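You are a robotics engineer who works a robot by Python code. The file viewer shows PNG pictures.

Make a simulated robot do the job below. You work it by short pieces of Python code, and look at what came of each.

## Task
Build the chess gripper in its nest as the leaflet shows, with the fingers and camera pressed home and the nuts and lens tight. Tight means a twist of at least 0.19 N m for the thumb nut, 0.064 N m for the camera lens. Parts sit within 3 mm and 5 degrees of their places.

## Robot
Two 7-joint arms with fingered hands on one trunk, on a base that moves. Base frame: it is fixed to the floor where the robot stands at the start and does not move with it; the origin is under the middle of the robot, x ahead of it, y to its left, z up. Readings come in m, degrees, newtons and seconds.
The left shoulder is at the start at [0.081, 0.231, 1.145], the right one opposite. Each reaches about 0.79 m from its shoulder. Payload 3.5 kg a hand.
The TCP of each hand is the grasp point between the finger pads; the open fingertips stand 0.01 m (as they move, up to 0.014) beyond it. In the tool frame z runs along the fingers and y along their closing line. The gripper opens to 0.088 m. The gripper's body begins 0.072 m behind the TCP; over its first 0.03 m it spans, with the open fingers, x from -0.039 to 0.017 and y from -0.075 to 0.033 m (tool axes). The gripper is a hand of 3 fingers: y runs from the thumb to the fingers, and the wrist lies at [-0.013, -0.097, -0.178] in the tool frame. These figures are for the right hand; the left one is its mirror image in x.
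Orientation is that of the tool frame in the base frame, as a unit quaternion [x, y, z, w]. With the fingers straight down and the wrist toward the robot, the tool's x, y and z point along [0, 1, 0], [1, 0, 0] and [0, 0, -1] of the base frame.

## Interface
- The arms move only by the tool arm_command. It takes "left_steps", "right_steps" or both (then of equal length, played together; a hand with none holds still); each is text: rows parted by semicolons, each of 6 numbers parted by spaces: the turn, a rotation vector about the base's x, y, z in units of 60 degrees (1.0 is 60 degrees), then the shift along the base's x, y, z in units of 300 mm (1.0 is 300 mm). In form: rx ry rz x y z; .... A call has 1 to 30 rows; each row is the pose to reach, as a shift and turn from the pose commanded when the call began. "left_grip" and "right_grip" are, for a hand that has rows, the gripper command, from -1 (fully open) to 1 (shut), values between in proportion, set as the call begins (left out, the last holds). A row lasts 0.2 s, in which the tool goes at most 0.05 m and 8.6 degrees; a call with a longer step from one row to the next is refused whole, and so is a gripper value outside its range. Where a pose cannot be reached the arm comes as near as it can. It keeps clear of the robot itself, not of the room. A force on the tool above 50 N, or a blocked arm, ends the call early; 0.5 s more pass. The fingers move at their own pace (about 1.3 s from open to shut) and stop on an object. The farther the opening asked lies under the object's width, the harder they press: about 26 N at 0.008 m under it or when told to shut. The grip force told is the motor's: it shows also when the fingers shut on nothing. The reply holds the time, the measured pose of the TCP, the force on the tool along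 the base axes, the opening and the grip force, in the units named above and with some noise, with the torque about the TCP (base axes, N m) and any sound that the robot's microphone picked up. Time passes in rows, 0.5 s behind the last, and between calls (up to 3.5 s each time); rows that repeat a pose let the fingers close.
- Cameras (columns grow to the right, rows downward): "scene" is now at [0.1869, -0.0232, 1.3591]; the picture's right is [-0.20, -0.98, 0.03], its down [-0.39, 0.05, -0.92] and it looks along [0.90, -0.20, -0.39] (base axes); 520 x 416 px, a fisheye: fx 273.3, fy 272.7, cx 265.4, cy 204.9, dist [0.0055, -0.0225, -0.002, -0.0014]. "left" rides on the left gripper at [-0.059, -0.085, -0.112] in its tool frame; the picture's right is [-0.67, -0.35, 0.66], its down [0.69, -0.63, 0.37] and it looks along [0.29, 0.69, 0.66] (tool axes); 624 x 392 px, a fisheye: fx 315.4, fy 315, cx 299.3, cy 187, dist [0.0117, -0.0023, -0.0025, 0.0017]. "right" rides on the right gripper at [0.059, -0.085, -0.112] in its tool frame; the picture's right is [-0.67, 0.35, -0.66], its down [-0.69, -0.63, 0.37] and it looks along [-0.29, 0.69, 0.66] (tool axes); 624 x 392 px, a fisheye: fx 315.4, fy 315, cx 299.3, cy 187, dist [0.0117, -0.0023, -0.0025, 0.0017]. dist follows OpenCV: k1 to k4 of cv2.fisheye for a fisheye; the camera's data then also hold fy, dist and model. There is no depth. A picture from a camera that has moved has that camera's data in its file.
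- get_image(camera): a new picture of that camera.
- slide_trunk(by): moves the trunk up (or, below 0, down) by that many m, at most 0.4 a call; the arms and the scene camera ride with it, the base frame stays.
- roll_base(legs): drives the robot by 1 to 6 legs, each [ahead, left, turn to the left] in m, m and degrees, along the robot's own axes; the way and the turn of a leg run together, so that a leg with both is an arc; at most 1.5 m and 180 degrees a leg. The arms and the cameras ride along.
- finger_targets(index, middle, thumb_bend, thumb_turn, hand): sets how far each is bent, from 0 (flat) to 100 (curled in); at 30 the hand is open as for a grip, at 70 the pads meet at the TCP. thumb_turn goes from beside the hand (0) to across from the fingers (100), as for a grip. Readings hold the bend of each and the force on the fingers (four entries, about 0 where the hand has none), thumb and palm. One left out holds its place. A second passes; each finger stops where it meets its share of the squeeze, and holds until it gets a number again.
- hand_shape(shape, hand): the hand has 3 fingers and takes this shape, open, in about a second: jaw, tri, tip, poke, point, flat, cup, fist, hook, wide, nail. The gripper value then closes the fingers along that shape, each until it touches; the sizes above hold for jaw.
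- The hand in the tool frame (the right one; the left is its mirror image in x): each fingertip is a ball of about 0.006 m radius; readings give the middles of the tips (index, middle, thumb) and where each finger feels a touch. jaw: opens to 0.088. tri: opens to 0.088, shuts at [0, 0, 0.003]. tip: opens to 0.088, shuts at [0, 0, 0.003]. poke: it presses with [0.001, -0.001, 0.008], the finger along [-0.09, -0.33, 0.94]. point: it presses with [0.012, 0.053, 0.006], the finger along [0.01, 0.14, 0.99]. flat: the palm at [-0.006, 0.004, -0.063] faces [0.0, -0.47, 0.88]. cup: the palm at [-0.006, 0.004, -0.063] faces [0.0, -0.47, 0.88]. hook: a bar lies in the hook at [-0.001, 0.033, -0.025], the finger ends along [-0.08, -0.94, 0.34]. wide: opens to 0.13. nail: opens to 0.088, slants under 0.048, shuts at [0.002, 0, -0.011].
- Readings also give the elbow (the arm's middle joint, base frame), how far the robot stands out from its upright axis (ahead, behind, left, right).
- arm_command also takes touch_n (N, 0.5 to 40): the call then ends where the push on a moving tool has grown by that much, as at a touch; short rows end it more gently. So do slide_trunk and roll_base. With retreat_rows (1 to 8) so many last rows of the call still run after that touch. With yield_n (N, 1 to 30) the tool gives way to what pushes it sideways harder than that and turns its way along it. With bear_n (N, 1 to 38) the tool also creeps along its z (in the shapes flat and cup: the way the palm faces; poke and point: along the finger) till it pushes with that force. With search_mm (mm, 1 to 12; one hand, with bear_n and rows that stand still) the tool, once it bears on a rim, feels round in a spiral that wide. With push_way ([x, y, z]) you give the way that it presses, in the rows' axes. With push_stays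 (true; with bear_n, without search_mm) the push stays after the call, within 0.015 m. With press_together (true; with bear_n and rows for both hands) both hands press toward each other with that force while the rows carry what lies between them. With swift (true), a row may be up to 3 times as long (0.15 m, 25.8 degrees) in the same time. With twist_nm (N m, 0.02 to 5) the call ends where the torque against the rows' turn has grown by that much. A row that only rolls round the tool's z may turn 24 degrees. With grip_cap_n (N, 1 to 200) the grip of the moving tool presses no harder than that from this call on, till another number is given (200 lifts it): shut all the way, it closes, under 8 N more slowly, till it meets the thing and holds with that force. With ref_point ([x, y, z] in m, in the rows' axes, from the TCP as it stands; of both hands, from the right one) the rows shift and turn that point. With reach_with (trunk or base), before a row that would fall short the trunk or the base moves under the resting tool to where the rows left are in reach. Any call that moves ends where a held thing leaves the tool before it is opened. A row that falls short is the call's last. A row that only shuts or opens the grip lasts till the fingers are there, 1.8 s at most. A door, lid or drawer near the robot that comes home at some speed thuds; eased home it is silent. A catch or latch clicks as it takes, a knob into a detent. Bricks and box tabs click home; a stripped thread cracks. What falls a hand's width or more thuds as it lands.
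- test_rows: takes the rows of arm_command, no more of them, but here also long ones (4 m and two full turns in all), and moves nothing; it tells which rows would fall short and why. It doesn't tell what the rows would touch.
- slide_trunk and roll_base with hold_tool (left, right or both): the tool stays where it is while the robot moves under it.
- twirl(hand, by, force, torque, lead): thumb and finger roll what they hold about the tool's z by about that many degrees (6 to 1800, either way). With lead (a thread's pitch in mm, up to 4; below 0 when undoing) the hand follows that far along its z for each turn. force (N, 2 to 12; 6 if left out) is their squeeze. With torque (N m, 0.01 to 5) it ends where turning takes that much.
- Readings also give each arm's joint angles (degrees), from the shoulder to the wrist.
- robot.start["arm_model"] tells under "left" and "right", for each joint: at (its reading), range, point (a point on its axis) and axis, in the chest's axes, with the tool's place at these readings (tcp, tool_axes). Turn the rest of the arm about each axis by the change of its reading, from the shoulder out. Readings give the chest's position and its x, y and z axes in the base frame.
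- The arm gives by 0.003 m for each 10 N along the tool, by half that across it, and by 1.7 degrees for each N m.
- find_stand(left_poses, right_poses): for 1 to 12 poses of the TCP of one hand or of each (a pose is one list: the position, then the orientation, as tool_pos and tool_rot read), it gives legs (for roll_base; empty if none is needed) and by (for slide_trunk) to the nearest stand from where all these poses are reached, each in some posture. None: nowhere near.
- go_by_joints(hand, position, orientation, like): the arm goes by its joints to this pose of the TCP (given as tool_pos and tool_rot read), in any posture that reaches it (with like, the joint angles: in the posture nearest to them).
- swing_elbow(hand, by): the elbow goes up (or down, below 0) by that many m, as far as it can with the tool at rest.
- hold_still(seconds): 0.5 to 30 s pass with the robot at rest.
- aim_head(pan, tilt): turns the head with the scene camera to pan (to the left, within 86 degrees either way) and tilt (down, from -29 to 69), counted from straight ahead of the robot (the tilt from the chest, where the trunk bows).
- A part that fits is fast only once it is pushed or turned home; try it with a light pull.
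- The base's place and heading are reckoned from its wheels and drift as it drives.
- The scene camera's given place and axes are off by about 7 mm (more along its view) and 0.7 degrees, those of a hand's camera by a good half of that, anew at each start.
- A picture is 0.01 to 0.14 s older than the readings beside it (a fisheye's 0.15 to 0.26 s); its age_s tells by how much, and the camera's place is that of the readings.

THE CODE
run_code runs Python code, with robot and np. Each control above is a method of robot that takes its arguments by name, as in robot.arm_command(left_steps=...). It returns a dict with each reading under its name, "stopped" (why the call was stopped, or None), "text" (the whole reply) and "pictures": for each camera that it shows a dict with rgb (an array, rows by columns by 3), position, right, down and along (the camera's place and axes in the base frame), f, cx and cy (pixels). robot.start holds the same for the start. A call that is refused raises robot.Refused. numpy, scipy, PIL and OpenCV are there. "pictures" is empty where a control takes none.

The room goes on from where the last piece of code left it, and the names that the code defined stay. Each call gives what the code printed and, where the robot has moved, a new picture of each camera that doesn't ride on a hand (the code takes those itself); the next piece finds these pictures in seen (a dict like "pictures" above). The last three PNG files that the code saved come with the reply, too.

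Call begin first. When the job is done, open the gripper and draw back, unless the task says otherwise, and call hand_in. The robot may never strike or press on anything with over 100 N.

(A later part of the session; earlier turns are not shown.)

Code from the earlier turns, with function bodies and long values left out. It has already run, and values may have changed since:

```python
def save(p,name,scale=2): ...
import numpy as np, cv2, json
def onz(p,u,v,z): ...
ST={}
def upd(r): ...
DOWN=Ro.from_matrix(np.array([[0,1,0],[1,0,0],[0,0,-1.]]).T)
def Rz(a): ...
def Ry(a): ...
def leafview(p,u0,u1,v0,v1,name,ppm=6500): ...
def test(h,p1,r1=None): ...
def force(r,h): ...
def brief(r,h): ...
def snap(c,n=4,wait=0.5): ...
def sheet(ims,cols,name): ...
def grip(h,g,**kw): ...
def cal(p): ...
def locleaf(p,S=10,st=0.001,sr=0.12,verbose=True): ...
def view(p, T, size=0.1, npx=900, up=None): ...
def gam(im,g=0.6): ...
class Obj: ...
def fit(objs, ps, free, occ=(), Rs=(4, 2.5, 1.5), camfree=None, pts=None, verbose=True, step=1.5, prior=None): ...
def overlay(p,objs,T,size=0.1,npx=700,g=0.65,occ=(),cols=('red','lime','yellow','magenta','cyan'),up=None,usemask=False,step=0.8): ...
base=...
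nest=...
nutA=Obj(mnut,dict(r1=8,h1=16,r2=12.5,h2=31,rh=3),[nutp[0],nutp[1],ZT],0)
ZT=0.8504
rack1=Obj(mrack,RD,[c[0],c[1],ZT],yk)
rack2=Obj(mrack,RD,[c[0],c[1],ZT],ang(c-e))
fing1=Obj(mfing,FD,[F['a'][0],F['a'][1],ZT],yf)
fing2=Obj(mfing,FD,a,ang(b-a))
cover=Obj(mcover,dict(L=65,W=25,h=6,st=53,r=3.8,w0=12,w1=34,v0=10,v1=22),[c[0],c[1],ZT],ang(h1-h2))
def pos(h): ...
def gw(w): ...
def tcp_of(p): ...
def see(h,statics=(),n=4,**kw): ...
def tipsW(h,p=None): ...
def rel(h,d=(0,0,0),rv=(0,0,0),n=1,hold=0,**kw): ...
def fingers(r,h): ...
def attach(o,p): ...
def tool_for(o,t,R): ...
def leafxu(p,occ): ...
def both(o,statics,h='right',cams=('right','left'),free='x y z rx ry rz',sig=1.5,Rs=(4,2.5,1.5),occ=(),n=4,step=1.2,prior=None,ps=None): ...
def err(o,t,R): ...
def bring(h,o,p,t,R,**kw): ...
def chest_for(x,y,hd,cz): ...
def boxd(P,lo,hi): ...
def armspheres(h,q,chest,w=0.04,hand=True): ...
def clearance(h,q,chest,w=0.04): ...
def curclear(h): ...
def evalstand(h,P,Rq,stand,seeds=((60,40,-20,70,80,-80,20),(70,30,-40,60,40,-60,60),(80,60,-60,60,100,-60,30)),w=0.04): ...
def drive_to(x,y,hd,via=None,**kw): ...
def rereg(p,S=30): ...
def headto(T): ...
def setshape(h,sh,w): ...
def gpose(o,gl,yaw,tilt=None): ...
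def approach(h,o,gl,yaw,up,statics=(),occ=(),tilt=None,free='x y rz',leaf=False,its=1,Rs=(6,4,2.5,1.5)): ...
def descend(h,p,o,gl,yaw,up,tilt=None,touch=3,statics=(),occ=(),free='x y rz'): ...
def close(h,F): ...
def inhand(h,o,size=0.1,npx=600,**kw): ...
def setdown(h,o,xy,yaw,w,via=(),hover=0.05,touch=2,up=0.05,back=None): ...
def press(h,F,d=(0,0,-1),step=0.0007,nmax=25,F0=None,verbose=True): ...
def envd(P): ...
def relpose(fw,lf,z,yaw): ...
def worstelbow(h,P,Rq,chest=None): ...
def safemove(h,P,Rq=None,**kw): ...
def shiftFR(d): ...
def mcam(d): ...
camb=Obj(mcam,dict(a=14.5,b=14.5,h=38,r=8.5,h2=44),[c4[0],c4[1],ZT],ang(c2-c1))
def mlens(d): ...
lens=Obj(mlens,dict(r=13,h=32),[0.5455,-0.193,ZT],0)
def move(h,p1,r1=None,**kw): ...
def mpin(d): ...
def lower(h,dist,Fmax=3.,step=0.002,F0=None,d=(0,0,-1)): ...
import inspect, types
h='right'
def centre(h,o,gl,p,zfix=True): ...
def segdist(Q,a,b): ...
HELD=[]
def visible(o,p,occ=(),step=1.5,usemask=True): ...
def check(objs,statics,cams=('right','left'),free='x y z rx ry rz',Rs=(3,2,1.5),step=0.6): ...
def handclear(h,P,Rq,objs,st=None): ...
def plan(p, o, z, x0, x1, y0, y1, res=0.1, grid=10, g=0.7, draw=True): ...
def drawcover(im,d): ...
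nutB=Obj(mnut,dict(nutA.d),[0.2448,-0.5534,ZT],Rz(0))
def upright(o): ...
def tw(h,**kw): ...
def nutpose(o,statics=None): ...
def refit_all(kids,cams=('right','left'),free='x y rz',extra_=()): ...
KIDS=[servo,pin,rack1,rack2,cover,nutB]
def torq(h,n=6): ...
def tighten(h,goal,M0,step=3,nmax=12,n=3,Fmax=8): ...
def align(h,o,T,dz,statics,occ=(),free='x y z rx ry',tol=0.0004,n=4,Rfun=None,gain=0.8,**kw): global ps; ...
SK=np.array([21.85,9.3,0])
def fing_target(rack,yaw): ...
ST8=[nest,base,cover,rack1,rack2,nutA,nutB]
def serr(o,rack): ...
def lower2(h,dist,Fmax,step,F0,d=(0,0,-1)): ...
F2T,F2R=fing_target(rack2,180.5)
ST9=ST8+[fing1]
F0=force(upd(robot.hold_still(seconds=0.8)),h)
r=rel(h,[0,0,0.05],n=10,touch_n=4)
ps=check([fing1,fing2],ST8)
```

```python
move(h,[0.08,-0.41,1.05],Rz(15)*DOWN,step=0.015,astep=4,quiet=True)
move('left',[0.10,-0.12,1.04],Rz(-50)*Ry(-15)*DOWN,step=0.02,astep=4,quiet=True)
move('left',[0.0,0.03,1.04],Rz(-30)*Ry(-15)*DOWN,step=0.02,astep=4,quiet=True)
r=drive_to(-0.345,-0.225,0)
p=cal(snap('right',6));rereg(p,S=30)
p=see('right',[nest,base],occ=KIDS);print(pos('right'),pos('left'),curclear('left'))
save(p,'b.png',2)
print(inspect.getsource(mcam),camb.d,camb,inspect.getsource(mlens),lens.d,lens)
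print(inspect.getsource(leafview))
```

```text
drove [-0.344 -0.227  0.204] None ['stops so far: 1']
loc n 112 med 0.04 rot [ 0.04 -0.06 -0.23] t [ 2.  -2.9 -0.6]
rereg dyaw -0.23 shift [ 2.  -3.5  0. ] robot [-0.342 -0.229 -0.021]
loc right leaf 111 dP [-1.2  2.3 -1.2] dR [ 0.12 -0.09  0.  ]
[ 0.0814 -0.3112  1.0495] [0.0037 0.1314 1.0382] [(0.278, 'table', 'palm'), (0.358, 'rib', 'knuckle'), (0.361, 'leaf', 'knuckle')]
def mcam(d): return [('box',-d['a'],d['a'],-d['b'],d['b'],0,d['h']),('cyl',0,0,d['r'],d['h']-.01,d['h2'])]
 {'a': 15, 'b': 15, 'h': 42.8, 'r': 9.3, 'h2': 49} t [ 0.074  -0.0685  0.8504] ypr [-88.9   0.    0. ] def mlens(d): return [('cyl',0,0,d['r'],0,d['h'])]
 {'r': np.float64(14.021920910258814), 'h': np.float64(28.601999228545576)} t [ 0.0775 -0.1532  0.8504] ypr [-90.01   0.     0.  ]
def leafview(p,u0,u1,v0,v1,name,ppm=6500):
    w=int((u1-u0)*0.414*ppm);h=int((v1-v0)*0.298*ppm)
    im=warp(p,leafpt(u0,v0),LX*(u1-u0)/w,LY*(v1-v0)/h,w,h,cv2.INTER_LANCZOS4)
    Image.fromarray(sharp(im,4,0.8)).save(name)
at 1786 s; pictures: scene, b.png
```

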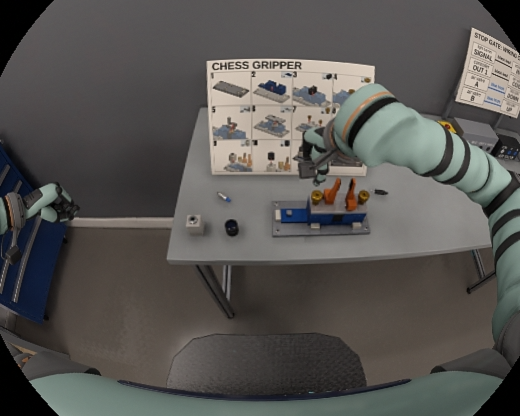

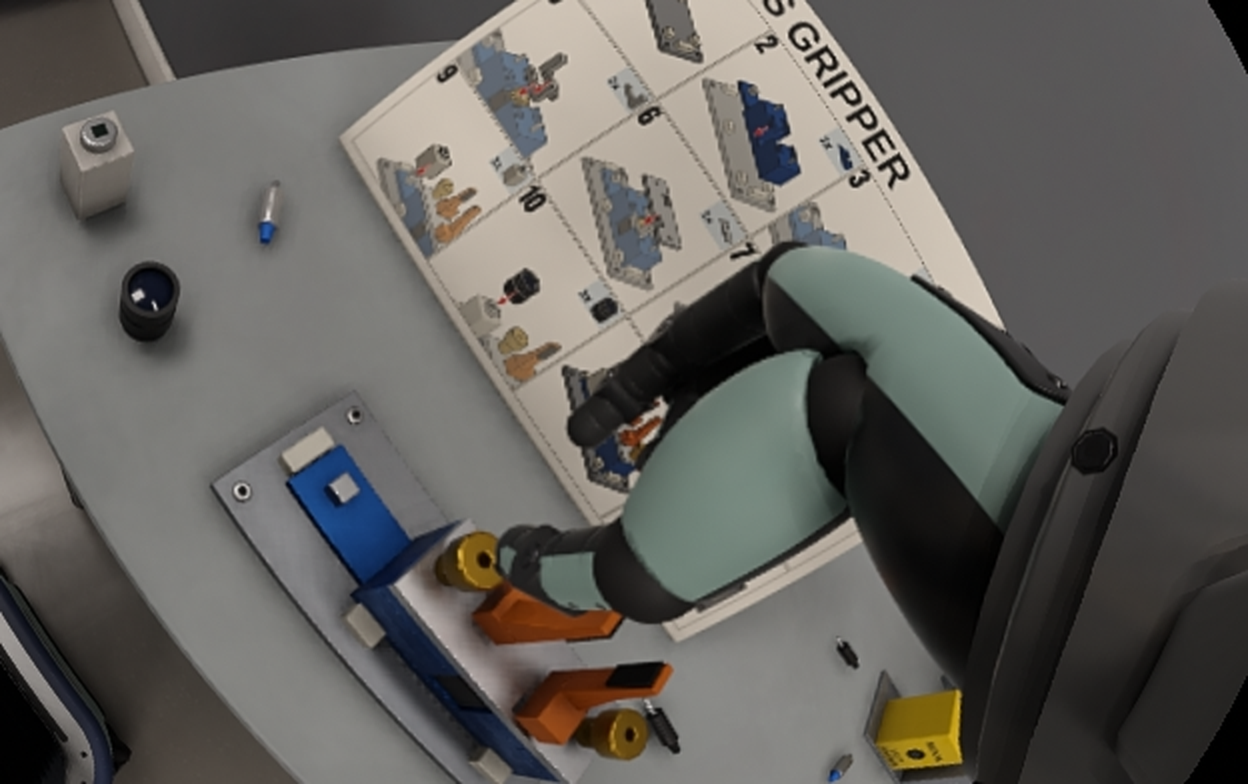

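```python
shiftFR([-0.0006,0.0012]);upd(robot.hold_still(seconds=0.5))
safemove(h,[0.12,-0.25,1.04],Rz(0)*DOWN)
safemove(h,[0.215,-0.235,0.975],Rz(-5)*Ry(-12)*DOWN)
p=locleaf(cal(snap(h,10)),S=14)
leafview(p,0.0,0.52,0.66,1.0,'a.png',ppm=6000)
```

```text
right [ 0.12 -0.25  1.04] q [  75.   34.  -58.  114.   88. -125.  126.] elbow [-0.   -0.54  1.16] worst (0.173, 'leaf', 'knuckle')
right [ 0.216 -0.237  0.977] q [  70.   26.  -63.   94.   55. -106.  114.] elbow [-0.01 -0.51  1.11] worst (0.069, 'leaf', 'knuckle')
loc n 104 med 0.04 rot [0.1  0.04 0.12] t [-1.   1.2  1.2]
at 1792 s; pictures: scene, a.png
```

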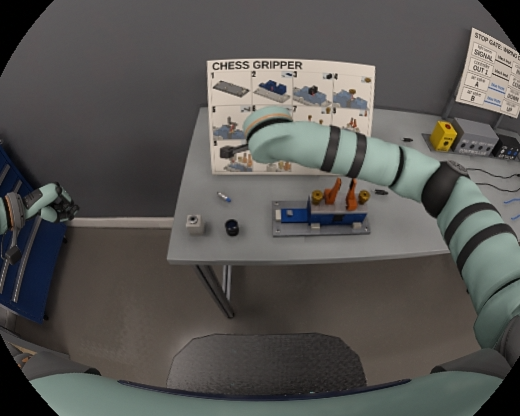

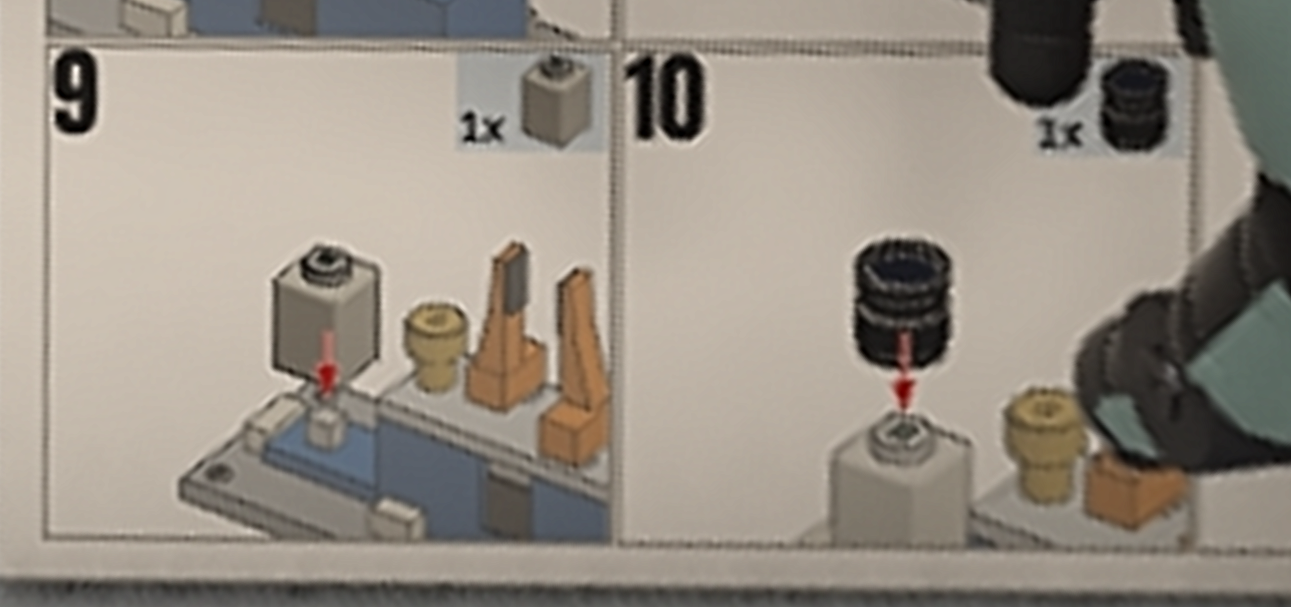

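```python
safemove(h,[0.12,-0.22,1.0],Rz(30)*DOWN)
r=setshape(h,'jaw',0.048);fingers(r,h)
gc=[0,0,30]
G,Rg=gpose(camb,gc,180);print(G,test(h,G,Rg))
safemove(h,[0.074,-0.075,0.97],Rg)
p=approach(h,camb,gc,180,0.045,Rs=(10,8,6,4,2.5,1.5))
sheet([overlay(p,[camb],camb.W([0,0,25]),size=0.09,npx=800,step=0.6,usemask=True),gam(view(p,camb.W([0,0,25]),0.09,800))],2,'a.png')
```

```text
right [ 0.119 -0.221  1.001] q [ 70.  36. -60. 111.  75. -94.  83.] elbow [-0.02 -0.56  1.14] worst (0.09, 'leaf', 'knuckle')
   fingers [0.0, 0.0, 0.1, 0.0, 0.0, 0.0] [[0.0045, 0.0295, 0.0033], [-0.0089, 0.03, 0.0026], [0.0001, -0.0302, 0.0033]] [49.0, 48.0, 49.0, 100.0]
[ 0.074  -0.0685  0.8839] every row is in reach
right [ 0.074 -0.076  0.971] q [ 73.  14. -59.  83.  97. -75.   5.] elbow [-0.01 -0.45  1.11] worst (0.157, 'leaf', 'knuckle')
fit n 127 med 0.71 x+2.68±0.18; y+2.09±0.16; rz-1.53±1.77
    t [ 0.0767 -0.0665  0.8504] ypr [-90.43   0.     0.  ]
at 1806 s; pictures: scene, a.png
```

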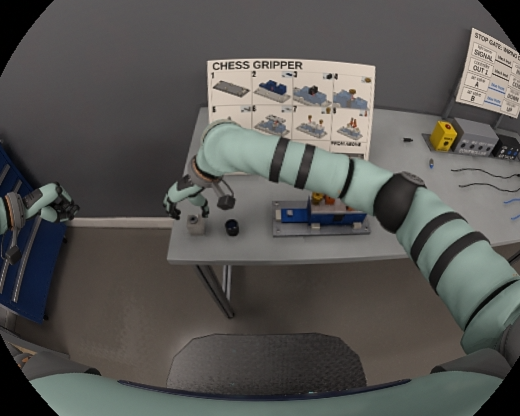

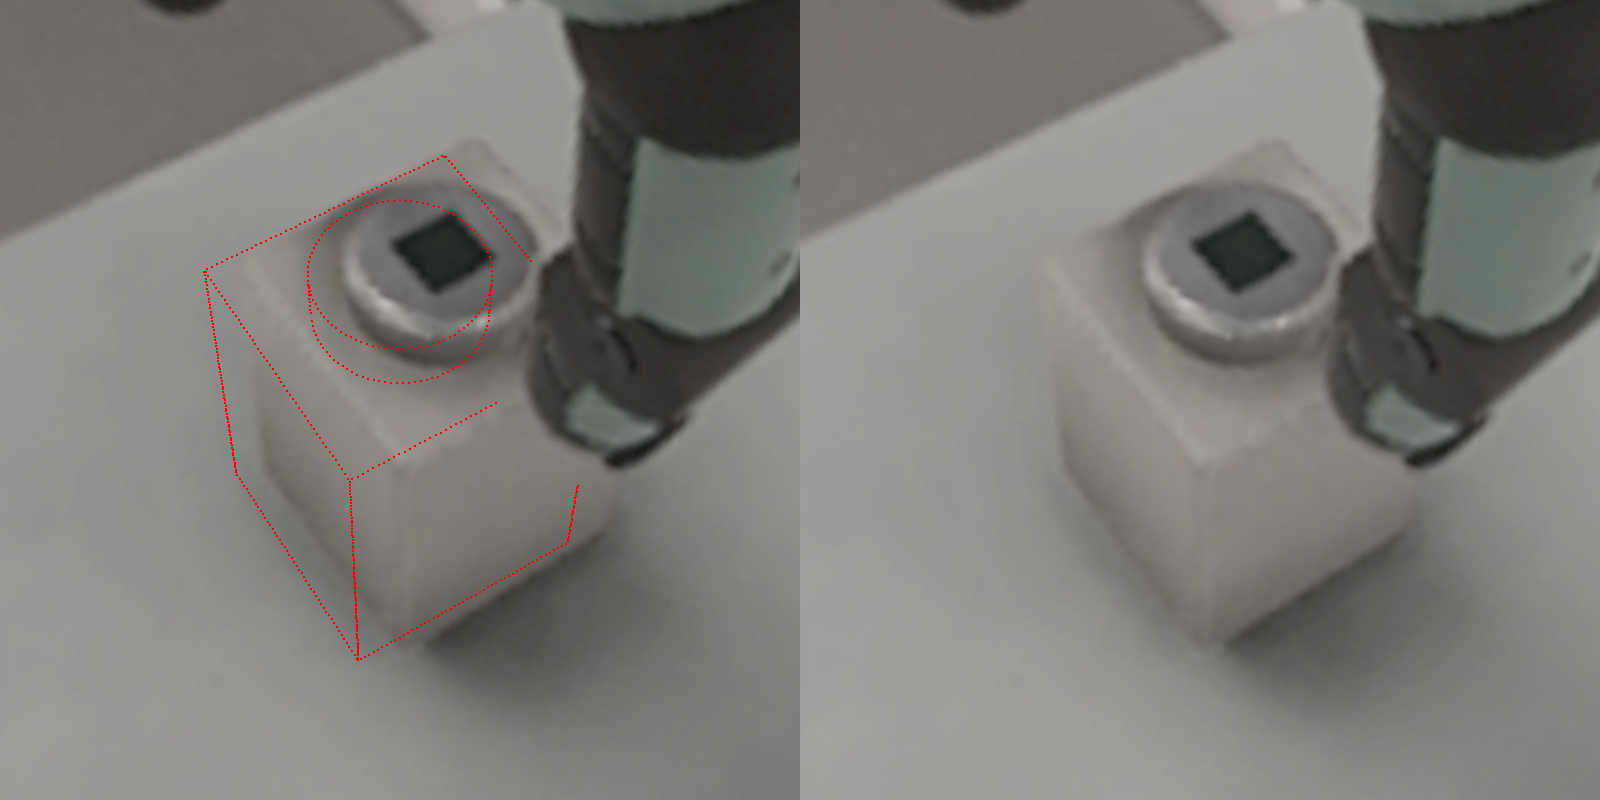

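```python
def mcam(d): return [('box',-d['a'],d['a'],-d['b'],d['b'],0,d['h']),('cyl',0,0,d['r'],d['h']-.01,d['h2']),('-box',-d['s'],d['s'],-d['s2'],d['s2'],d['h2']-25,d['h2']+.01)]
camb=Obj(mcam,dict(a=15,b=15,h=42.8,r=9.3,h2=49,s=4,s2=4),camb.t,camb.R)
p=cal(snap(h,10))
im=view(p,camb.W([0,0,25]),0.09,800)
pts=[onz(p,*im.pix(a,b),ZT+0.049) for a,b in ((391,245),(451,211),(495,257),(438,294))];print(np.round(pts,4))
c=np.mean(pts,0);e=(pts[1]-pts[0])+(pts[2]-pts[3]);print(c,np.degrees(np.arctan2(e[1],e[0])),[round(np.linalg.norm(pts[i]-pts[i-1])*1000,1) for i in range(4)])
camb.t=np.array([c[0],c[1],ZT]);camb.R=Rz(np.degrees(np.arctan2(e[1],e[0]))-90)
fit(camb,[p],'x y rz s s2',Rs=(3,2,1.5),step=0.5)
pa=p
r=rel(h,[0.02,0,0.01],rv=[0,0,-25],n=8,hold=1);pb=cal(snap(h,10))
qs=fit(camb,[pa,pb],'x y rz s s2 a b h r h2',Rs=(4,3,2,1.5),step=0.5,camfree=(0.001,0.1),prior={'a':1,'b':1,'h':1.5,'h2':1.5})
sheet([overlay(q,[camb],camb.W([0,0,25]),size=0.08,npx=800,step=0.8,usemask=True) for q in qs],2,'a.png')
```

```text
[[ 0.0778 -0.063   0.8994]
 [ 0.0854 -0.0626  0.8994]
 [ 0.0859 -0.0699  0.8994]
 [ 0.0785 -0.0707  0.8994]]
[ 0.0819 -0.0665  0.8994] 4.839848941757067 [np.float64(7.8), np.float64(7.6), np.float64(7.4), np.float64(7.5)]
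fit n 454 med 0.94 x-0.04±0.08; y+0.00±0.07; rz-3.36±1.03; s=3.9±0.1; s2=3.9±0.1
    t [ 0.0819 -0.0665  0.8504] ypr [-88.52   0.     0.  ]
fit n 1267 med 0.19 x-0.32±0.79; y-0.95±0.80; rz+0.77±0.28; s=3.9±0.1; s2=3.9±0.1; a=15.5±0.1; b=15.4±0.1; h=43.5±0.3; r=9.4±0.1; h2=50.4±0.3
    t [ 0.0816 -0.0675  0.8504] ypr [-87.75   0.     0.  ]
    cam [[0.3, -0.1, 0.1], [-0.3, 0.2, -0.4]]
at 1809 s; pictures: scene, a.png
```

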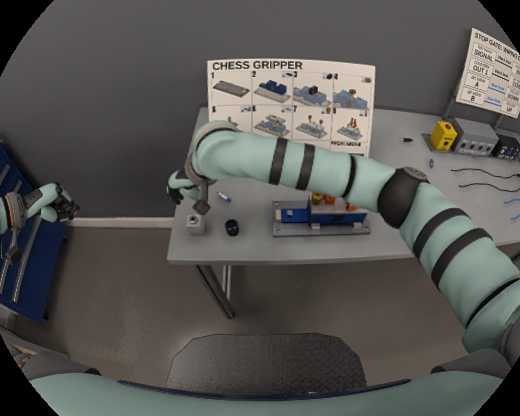

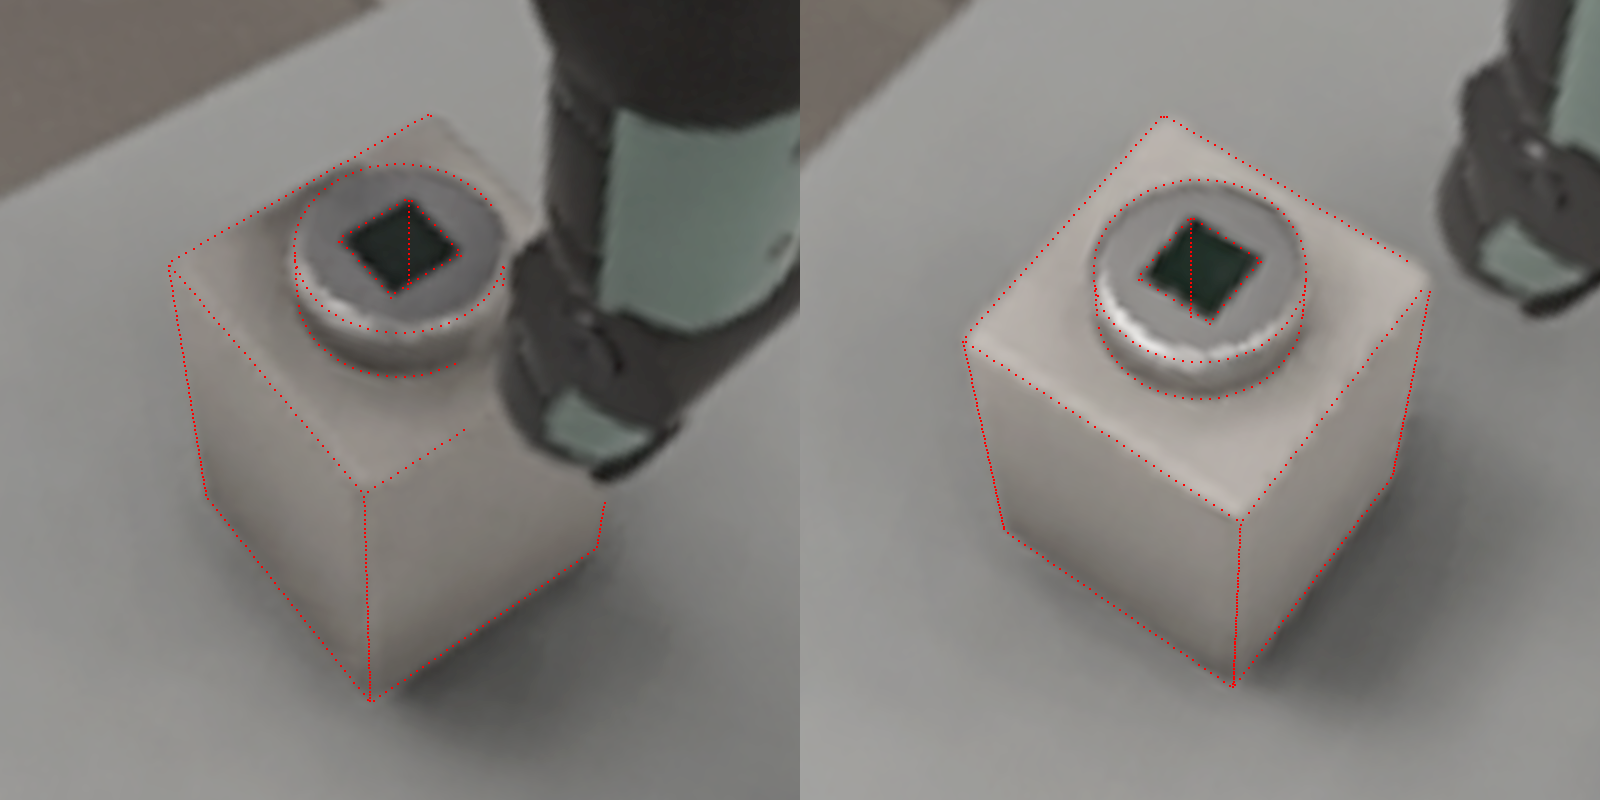

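```python
camb.d.update(a=15.45,b=15.45)
fit(camb,[pb],'x y rz',Rs=(2,1.5),step=0.6)
p=descend(h,pb,camb,gc,180,0.03,touch=4)
def centre3(h,o,gl,p):
    T_=tipsW(h,p);mid=((T_[0]+T_[1])/2+T_[2])/2;d=o.W(gl)-mid;print('centre by mm',np.round(d*1000,1))
    if np.linalg.norm(d)>0.0007: rel(h,d,n=int(np.linalg.norm(d)/0.003)+1,hold=1)
centre3(h,camb,gc,p)
p=cal(snap(h));fit(camb,[p],'x y rz',Rs=(4,3,2,1.5),step=0.6);print('tips in part frame',np.round(camb.L(tipsW(h,p)),1).tolist());attach(camb,p)
a=overlay(p,[camb],camb.W([0,0,25]),size=0.09,npx=700,step=0.8,usemask=True)
grip(h,gw(0.037));r=close(h,14);HELD[:]=[('right',camb)]
r=rel(h,[0,0,0.008],n=4,hold=2);brief(r,h);fingers(r,h)
p=inhand(h,camb);upd(robot.hold_still(seconds=2));p=inhand(h,camb)
print('tips in part frame',np.round(camb.L(tipsW(h,p)),1).tolist())
sheet([a,overlay(p,[camb],camb.W([0,0,25]),size=0.09,npx=700,step=0.8,usemask=True)],2,'a.png')
```

```text
fit n 636 med 0.21 x+0.45±0.05; y-0.16±0.05; rz-0.05±0.33
    t [ 0.082  -0.0677  0.8504] ypr [-87.81   0.     0.  ]
fit n 363 med 0.25 x+0.07±0.07; y-0.65±0.07; rz-0.34±0.55
    t [ 0.0821 -0.0683  0.8504] ypr [-88.15   0.     0.  ]
r t 1813.9 pos [ 0.0811 -0.0687  0.8829] ypr [91.9  0.  -0.2] F [ 0.  -0.2  0.2] M [-0.   -0.01  0.  ] w 0.0474 ff 0.0 q [66, 8, -62, 71, 91, -67, -8] stop None
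    > stops so far: 1
fit n 188 med 0.21 x-0.75±0.10; y+1.38±0.14; rz+0.19±0.59
    t [ 0.0813 -0.0669  0.8504] ypr [-87.96   0.     0.  ]
tips in part frame [[-29.6, -5.4, 30.8], [-29.2, 8.8, 30.6], [31.0, -0.3, 29.9]]
centre by mm [-0.7  0.8 -0.3]
fit n 246 med 0.56 x-0.39±0.10; y-1.13±0.16; rz+0.42±0.82
    t [ 0.0809 -0.0681  0.8504] ypr [-87.54   0.     0.  ]
tips in part frame [[-31.4, -5.4, 29.4], [-30.8, 8.8, 29.1], [29.3, -0.8, 28.4]]
r t 1817.7 pos [ 0.0803 -0.067   0.8823] ypr [91.8  0.  -0.1] F [ 0.2 -0.   0.1] M [ 0.02 -0.03  0.02] w 0.0286 ff 14.1 q [66, 8, -62, 71, 91, -67, -8] stop None
    > right_touch: [[0.0054, 0.0158, 0.0038], [-0.0085, 0.0152, 0.0027], [0.0, -0.0162, 0.0018]]
    > stops so far: 1
   fingers [7.3, 4.1, 0.0, 0.0, 11.4, 0.0] [[0.0052, 0.0199, 0.0037], [-0.0086, 0.02, 0.0028], [-0.0002, -0.02, 0.0016]] [58.0, 57.0, 57.0, 100.0]
r t 1819.0 pos [ 0.0806 -0.0658  0.8921] ypr [91.8  0.  -0.1] F [ 0.   0.  -0.4] M [-0.   -0.01 -0.01] w 0.0281 ff 13.9 q [67, 8, -62, 71, 92, -68, -7] stop None
    > right_touch: [[0.005, 0.0167, 0.0027], [-0.009, 0.0157, 0.0022], [-0.0002, -0.0162, 0.0015]]
    > stops so far: 1
   fingers [7.8, 4.3, 0.1, 0.0, 12.0, 0.0] [[0.0043, 0.0191, 0.0032], [-0.0086, 0.02, 0.0028], [-0.0002, -0.02, 0.0016]] [58.0, 57.0, 57.0, 100.0]
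fit n 232 med 0.24 x+0.51±0.28; y+1.02±0.24; z-1.34±0.42; rx-0.05±0.26; ry+0.15±0.36; rz-0.28±0.57
    t [ 0.0818 -0.0649  0.8586] ypr [-87.78  -0.03  -0.12]
   moved in hand mm [-0.5  1.   1.3] deg [0.  0.2 0.3]
fit n 237 med 0.23 x+0.04±0.28; y+0.10±0.24; z-0.19±0.43; rx-0.05±0.26; ry+0.11±0.36; rz-0.07±0.56
    t [ 0.0819 -0.0648  0.8584] ypr [-87.85  -0.07  -0.23]
   moved in hand mm [-0.   0.1  0.2] deg [0.  0.1 0.1]
tips in part frame [[-18.9, -5.4, 30.0], [-19.7, 7.5, 30.5], [20.2, -1.0, 31.6]]
at 1822 s; pictures: scene, a.png
```

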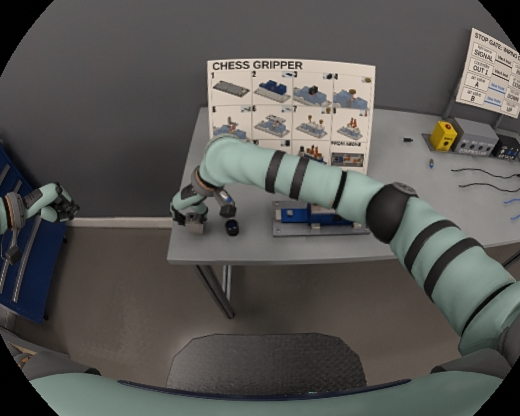

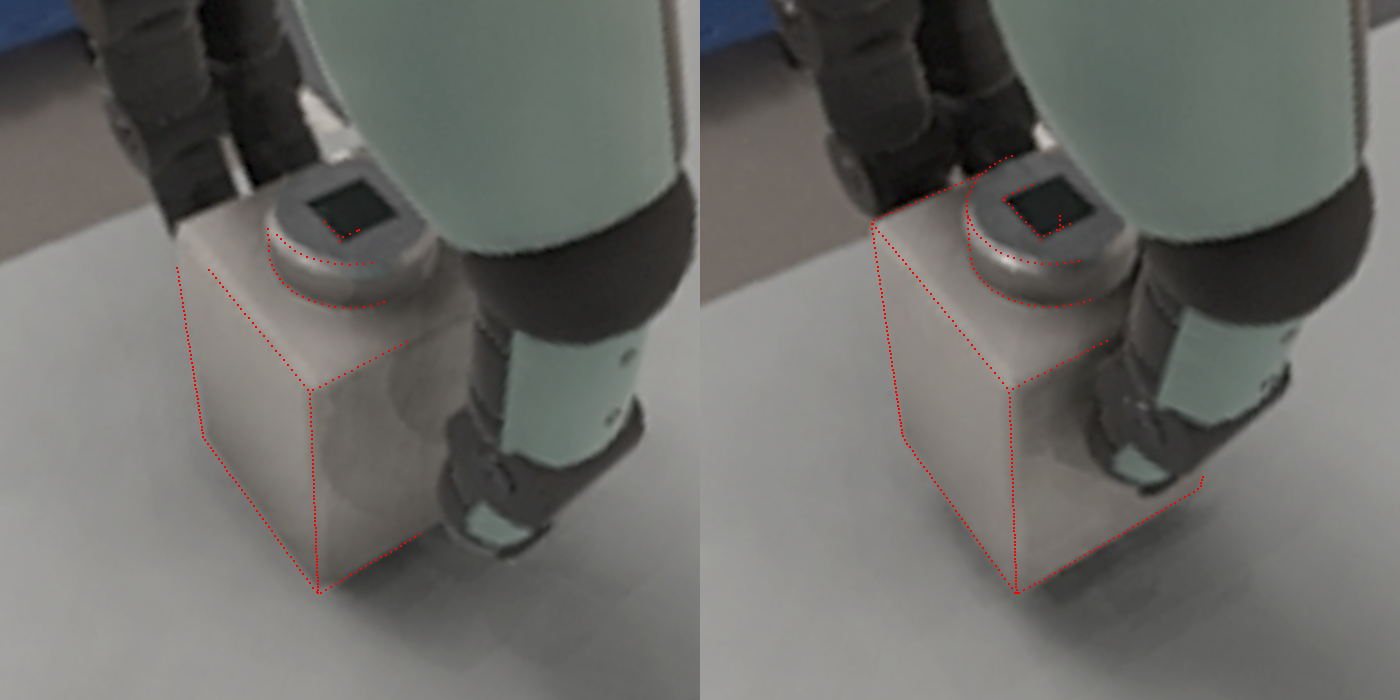

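```python
PG=base.W([-107.85,0,-29.1]);PGR=Rz(base.ypr()[0]-90)
t,R=tool_for(camb,PG,PGR);print(t,R.as_euler('ZYX',degrees=True),test(h,t-[0,0,0.012],R))
P0=pos(h).copy()
move(h,[P0[0],P0[1],0.945],None,step=0.012,quiet=True)
move(h,[0.10,-0.21,0.95],R,step=0.015,astep=4,quiet=True)
move(h,[t[0],t[1]+0.002,0.945],R,step=0.012,astep=3,quiet=True)
print(handclear(h,t-[0,0,0.012],R,[nutA,fing1,cover]))
r=move(h,t+[0,0,0.012],R,step=0.008,touch_n=4);fingers(r,h)
move('left',[0.10,-0.02,1.02],Rz(-50)*Ry(-15)*DOWN,step=0.02,astep=4,quiet=True)
r=move('left',[0.175,-0.13,0.96],Rz(-58)*Ry(-15)*DOWN,step=0.02,astep=4);print(curclear('left'))
ST10=[nest,base,cover,nutA,fing1]
ps=both(camb,ST10,step=0.7,Rs=(5,4,3,2,1.5),sig=2,occ=[fing2,nutB]);err(camb,PG,PGR)
sheet([overlay(p,[camb,base,nest],PG+[0,0,0.02],size=0.12,npx=900,step=0.7,usemask=True,occ=[cover,nutA]) for p in ps],2,'a.png')
```

```text
[ 0.1088 -0.2801  0.9134] [ 89.7712   0.4341 179.9463] every row is in reach
[np.float64(31.4), np.float64(56.1), np.float64(26.5)]
r t 1831.5 pos [ 0.1088 -0.2809  0.9258] ypr [-0.1 -0.3 -0.4] F [-0.8 -0.1 -0.6] M [ 0.01 -0.01  0.01] w 0.028 ff 14.2 q [59, 36, -63, 115, 64, -112, 118] stop None
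    > right_touch: [[0.0044, 0.0162, 0.0028], [-0.0082, 0.0161, 0.0027], [0.0015, -0.0161, 0.0017]]
    > stops so far: 1
   err mm [-0.1 -0.8  0.4] deg 0.25
   fingers [7.9, 4.6, 0.1, 0.0, 12.4, 0.0] [[0.0043, 0.0191, 0.0032], [-0.0086, 0.0195, 0.0031], [0.0006, -0.0202, 0.0015]] [58.0, 58.0, 57.0, 100.0]
l t 1836.8 pos [ 0.1752 -0.1291  0.9601] ypr [-57.8 -15.2  -0.2] F [ 0.1 -0.2 -1.2] M [0.02 0.04 0.04] w 0.0002 ff 0.0 q [47, 49, -42, 101, 88, -54, 3] stop None
    > right_touch: [[0.0048, 0.0166, 0.0024], [-0.0081, 0.0156, 0.003], [0.0016, -0.0162, 0.0016]]
    > stops so far: 1
   err mm [0.2 0.9 0.1] deg 0.31
[(0.106, 'leaf', 'knuckle'), (0.106, 'rib', 'knuckle'), (0.171, 'table', 'palm')]
loc right leaf 61 dP [ 0.1 -0.1 -0.1] dR [-0.06 -0.13 -0.12]
loc left leaf 152 dP [-4.3  0.7  1.4] dR [0.09 0.03 0.15]
fit n 5185 med 0.49 x-1.35±0.11; y+0.89±0.12; z+1.71±0.13; rx-0.40±0.16; ry-0.39±0.15; rz+0.16±0.26
    t [ 0.1087 -0.2813  0.8939] ypr [-179.62    0.75    0.3 ]
    cam [[0.0, 0.1, 0.0], [0.3, 0.1, -0.2]]
to target mm [  0.4   0.  -13.8] deg [ 0.3   0.75 -0.38]
at 1837 s; pictures: scene, a.png
```

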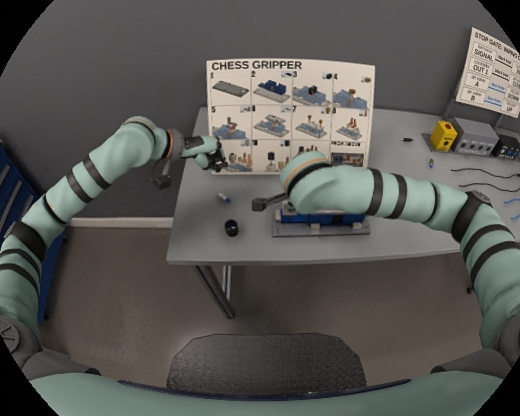

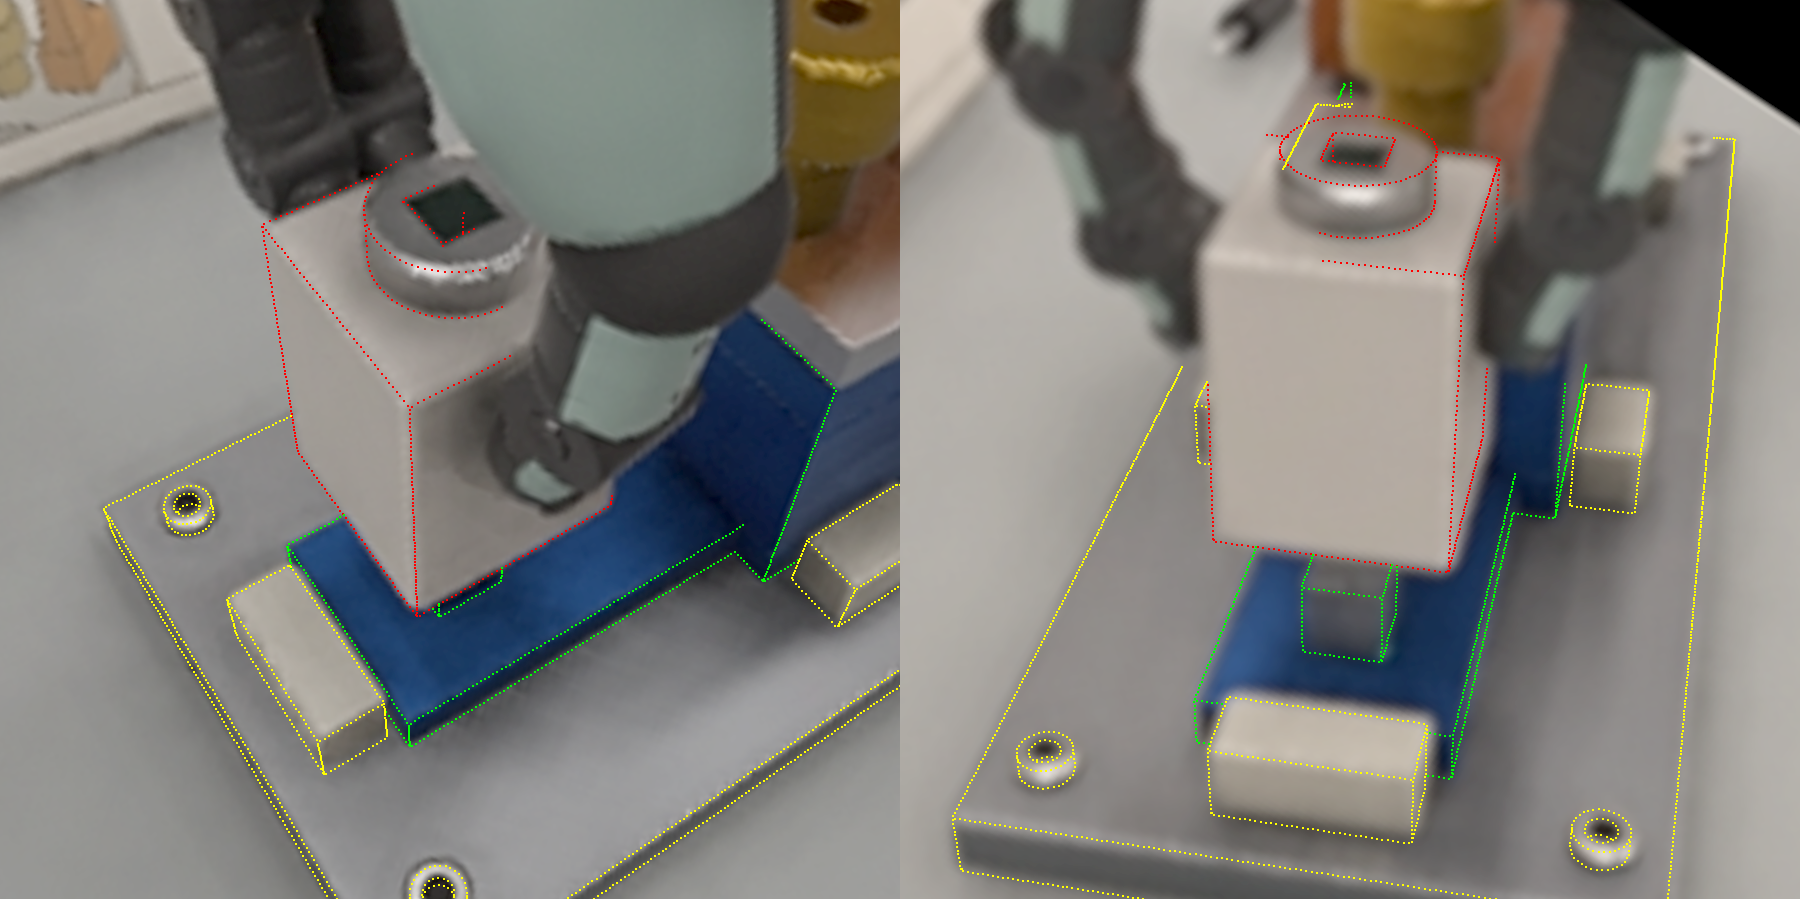

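```python
align(h,camb,PG,0.0025,ST10,occ=[fing2,nutB],free='x y z rx ry rz',Rfun=lambda:PGR,sig=2,tol=0.0005)
F0=force(upd(robot.hold_still(seconds=0.8)),h)
dn=lower2(h,0.016,3.0,0.0008,F0);fingers(ST,h)
ps=both(camb,ST10,step=0.7,Rs=(4,3,2,1.5),sig=2,occ=[fing2,nutB]);err(camb,PG,PGR)
sheet([overlay(p,[camb,base,nest],PG+[0,0,0.012],size=0.10,npx=800,step=0.7,usemask=True,occ=[cover,nutA]) for p in ps],2,'a.png')
```

```text
loc right leaf 54 dP [1.3 1.  0.1] dR [ 0.01 -0.11 -0.11]
loc left leaf 152 dP [-4.2  0.9  1.3] dR [ 0.08 -0.    0.15]
fit n 4664 med 0.47 x+0.01±0.12; y-0.03±0.11; z-0.33±0.14; rx+0.08±0.15; ry+0.21±0.16; rz+0.11±0.26
    t [ 0.1093 -0.2805  0.8822] ypr [179.99  -0.1   -0.21]
    cam [[-0.0, 0.1, -0.1], [0.4, 0.1, -0.4]]
to target mm [-0.3 -0.8 -2.1] deg [-0.21 -0.1   0.01]
loc right leaf 55 dP [-1.2  1.1 -0.4] dR [ 0.04 -0.11 -0.1 ]
loc left leaf 152 dP [-4.2  0.8  1.2] dR [ 0.08 -0.01  0.14]
fit n 4608 med 0.46 x+0.02±0.12; y+0.02±0.10; z+0.07±0.14; rx-0.11±0.15; ry-0.17±0.16; rz-0.19±0.25
    t [ 0.1085 -0.2812  0.8825] ypr [179.81   0.06  -0.13]
    cam [[-0.0, 0.1, -0.0], [0.4, 0.0, -0.2]]
to target mm [ 0.6 -0.  -2.4] deg [-0.13  0.06  0.19]
loc right leaf 55 dP [ 1.   1.6 -0.1] dR [-0.06 -0.07  0.06]
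loc left leaf 152 dP [-4.3  0.7  1.3] dR [0.08 0.   0.15]
fit n 4712 med 0.48 x+0.06±0.11; y-0.28±0.11; z-0.09±0.14; rx-0.03±0.16; ry-0.18±0.16; rz-0.79±0.27
    t [ 0.1097 -0.2821  0.8828] ypr [179.03   0.23  -0.12]
    cam [[-0.0, 0.0, -0.0], [0.4, 0.1, -0.4]]
to target mm [-0.6  0.8 -2.7] deg [-0.11  0.23  0.97]
loc right leaf 52 dP [-1.5  1.2 -0.7] dR [-0.09 -0.12 -0.09]
loc left leaf 152 dP [-4.3  0.8  1.3] dR [ 0.08 -0.01  0.14]
fit n 4596 med 0.47 x+0.17±0.11; y-0.25±0.10; z-0.29±0.13; rx+0.47±0.17; ry+0.01±0.16; rz+0.18±0.25
    t [ 0.1085 -0.2812  0.882 ] ypr [-179.92   -0.25   -0.53]
    cam [[0.0, 0.1, -0.1], [0.5, 0.0, -0.2]]
to target mm [ 0.6 -0.1 -1.9] deg [-0.53 -0.25 -0.08]
moved 14.4 mm [[-0.4, 0.1, 0.3], [-0.4, -0.2, -0.2], [-0.4, -0.2, -0.1], [-0.4, 0.0, -0.2], [-0.2, 0.1, 0.3], [-0.0, 0.4, 0.1], [-0.1, 0.6, 0.0], [-0.4, 0.4, 0.1], [-0.1, -0.0, 0.1], [-0.3, 0.2, 0.1], [-0.9, -0.0, 0.3], [-0.4, 0.4, 0.3], [-0.6, 0.3, -0.1], [0.1, 0.2, -0.3], [-0.4, 0.3, -0.1], [-0.4, 0.3, -0.3], [-0.5, -0.5, 1.6], [-1.2, 0.6, 3.4]]
   fingers [7.9, 5.0, 0.0, 0.0, 13.7, 0.1] [[0.0043, 0.0191, 0.0032], [-0.01, 0.0202, 0.0027], [0.0001, -0.0202, 0.0026]] [58.0, 58.0, 57.0, 100.0]
loc right leaf 44 dP [-1.1  1.2  0.7] dR [-0.06 -0.1  -0.09]
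loc left leaf 153 dP [-4.2  0.8  1.4] dR [0.08 0.02 0.13]
fit n 4118 med 0.48 x-0.70±0.13; y-0.34±0.09; z+0.76±0.14; rx-0.82±0.15; ry+0.44±0.18; rz+0.63±0.23
    t [ 0.1084 -0.2811  0.8695] ypr [-179.29   -0.6     0.26]
    cam [[0.0, 0.1, -0.1], [0.4, -0.4, -0.1]]
to target mm [ 0.7 -0.1 10.6] deg [ 0.27 -0.6  -0.71]
at 1856 s; pictures: scene, a.png
```

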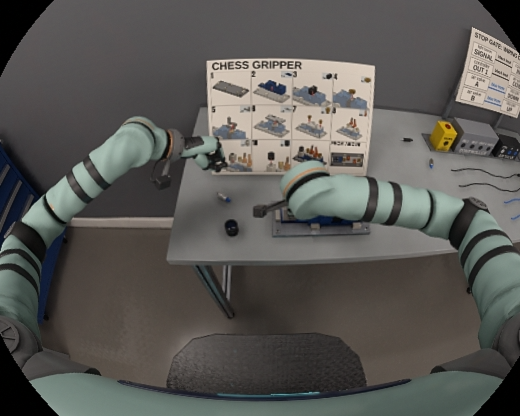

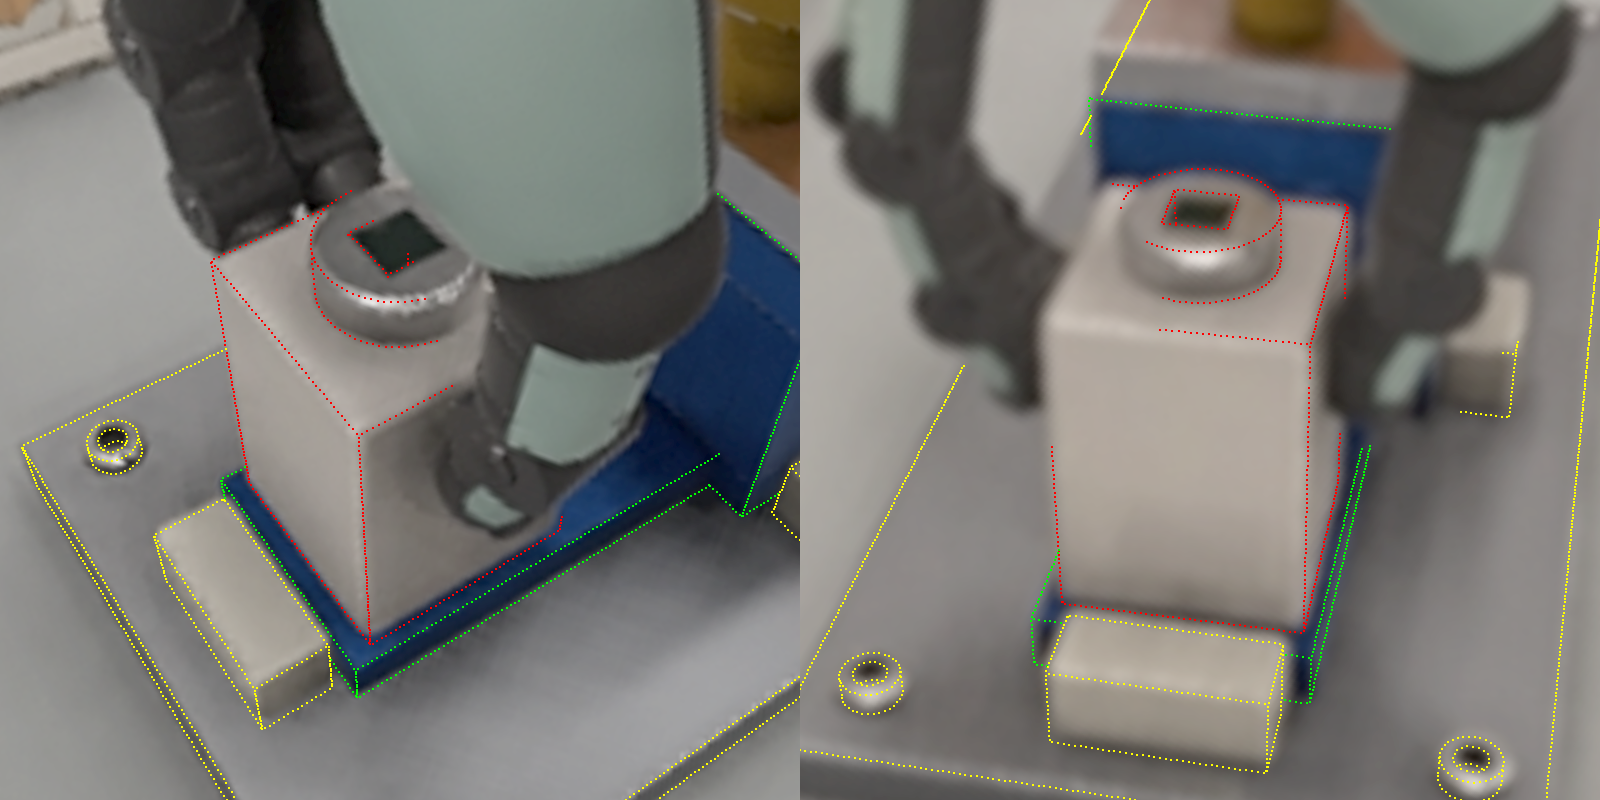

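```python
dn=lower2(h,0.005,10.0,0.0005,F0);fingers(ST,h)
ps=both(camb,ST10,step=0.7,Rs=(4,3,2,1.5),sig=2,occ=[fing2,nutB]);err(camb,PG,PGR)
```

```text
moved 4.5 mm [[-0.9, -0.6, 4.2], [-0.8, 0.4, 4.4], [-0.5, 1.2, 6.4, 'heard: snap'], [-0.9, 0.8, 6.6], [-0.6, -0.9, 6.5], [-0.8, 0.2, 7.2], [-0.5, 0.6, 8.2], [-0.9, 0.4, 8.5], [-0.6, 0.2, 11.6]]
   fingers [8.7, 5.4, 0.0, 0.0, 14.4, 0.0] [[0.0043, 0.0191, 0.0032], [-0.0098, 0.0186, 0.0027], [0.0001, -0.0202, 0.0026]] [59.0, 58.0, 57.0, 100.0]
loc right leaf 44 dP [ 0.4  1.5 -0.3] dR [-0.14 -0.13 -0.09]
loc left leaf 151 dP [-5.6  2.6  2.7] dR [0.05 0.04 0.26]
fit n 4093 med 0.48 x-0.01±0.13; y+0.00±0.09; z+0.81±0.13; rx-0.06±0.15; ry-0.16±0.17; rz-0.16±0.24
    t [ 0.1082 -0.281   0.8695] ypr [-179.39   -0.31    0.25]
    cam [[0.0, 0.1, -0.0], [0.5, -0.2, -0.2]]
to target mm [ 0.9 -0.2 10.6] deg [ 0.25 -0.31 -0.61]
at 1863 s; pictures: scene
```

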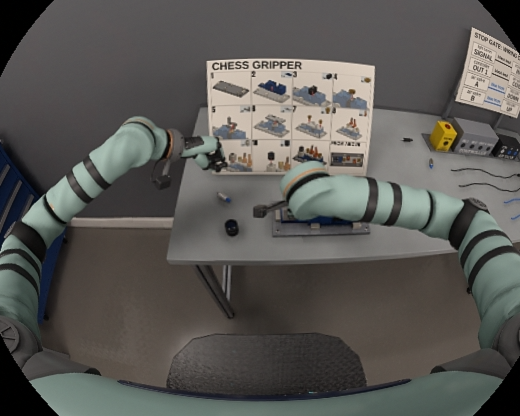

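```python
rel(h,[0,0,0.004],n=3,hold=1)
up=lower2(h,0.004,1.4,0.0004,F0,d=(0,0,1))
print(torq(h,3)[2]-F0)
ps=both(camb,ST10,step=0.7,Rs=(4,3,2,1.5),sig=2,occ=[fing2,nutB]);err(camb,PG,PGR)
```

```text
moved 2.4 mm [[-0.4, 1.1, 2.6], [-0.0, 1.5, 2.3], [0.1, 1.5, 2.1], [-0.9, 1.7, -0.0], [-0.8, 0.5, -0.5], [-0.7, -0.8, -3.2]]
[-0.8396 -0.8086 -3.13  ]
loc right leaf 45 dP [-0.4  2.4  0.7] dR [-0.04 -0.13 -0.07]
loc left leaf 153 dP [-4.9  1.5  1.4] dR [-0.    0.04  0.14]
fit n 4197 med 0.47 x+0.14±0.13; y+0.16±0.09; z-1.61±0.13; rx+0.20±0.17; ry-0.26±0.17; rz+0.10±0.23
    t [ 0.1084 -0.281   0.8696] ypr [-179.34   -0.18    0.07]
    cam [[0.0, 0.1, -0.1], [0.4, -0.3, -0.2]]
to target mm [ 0.7 -0.2 10.5] deg [ 0.08 -0.18 -0.66]
at 1870 s; pictures: scene
```

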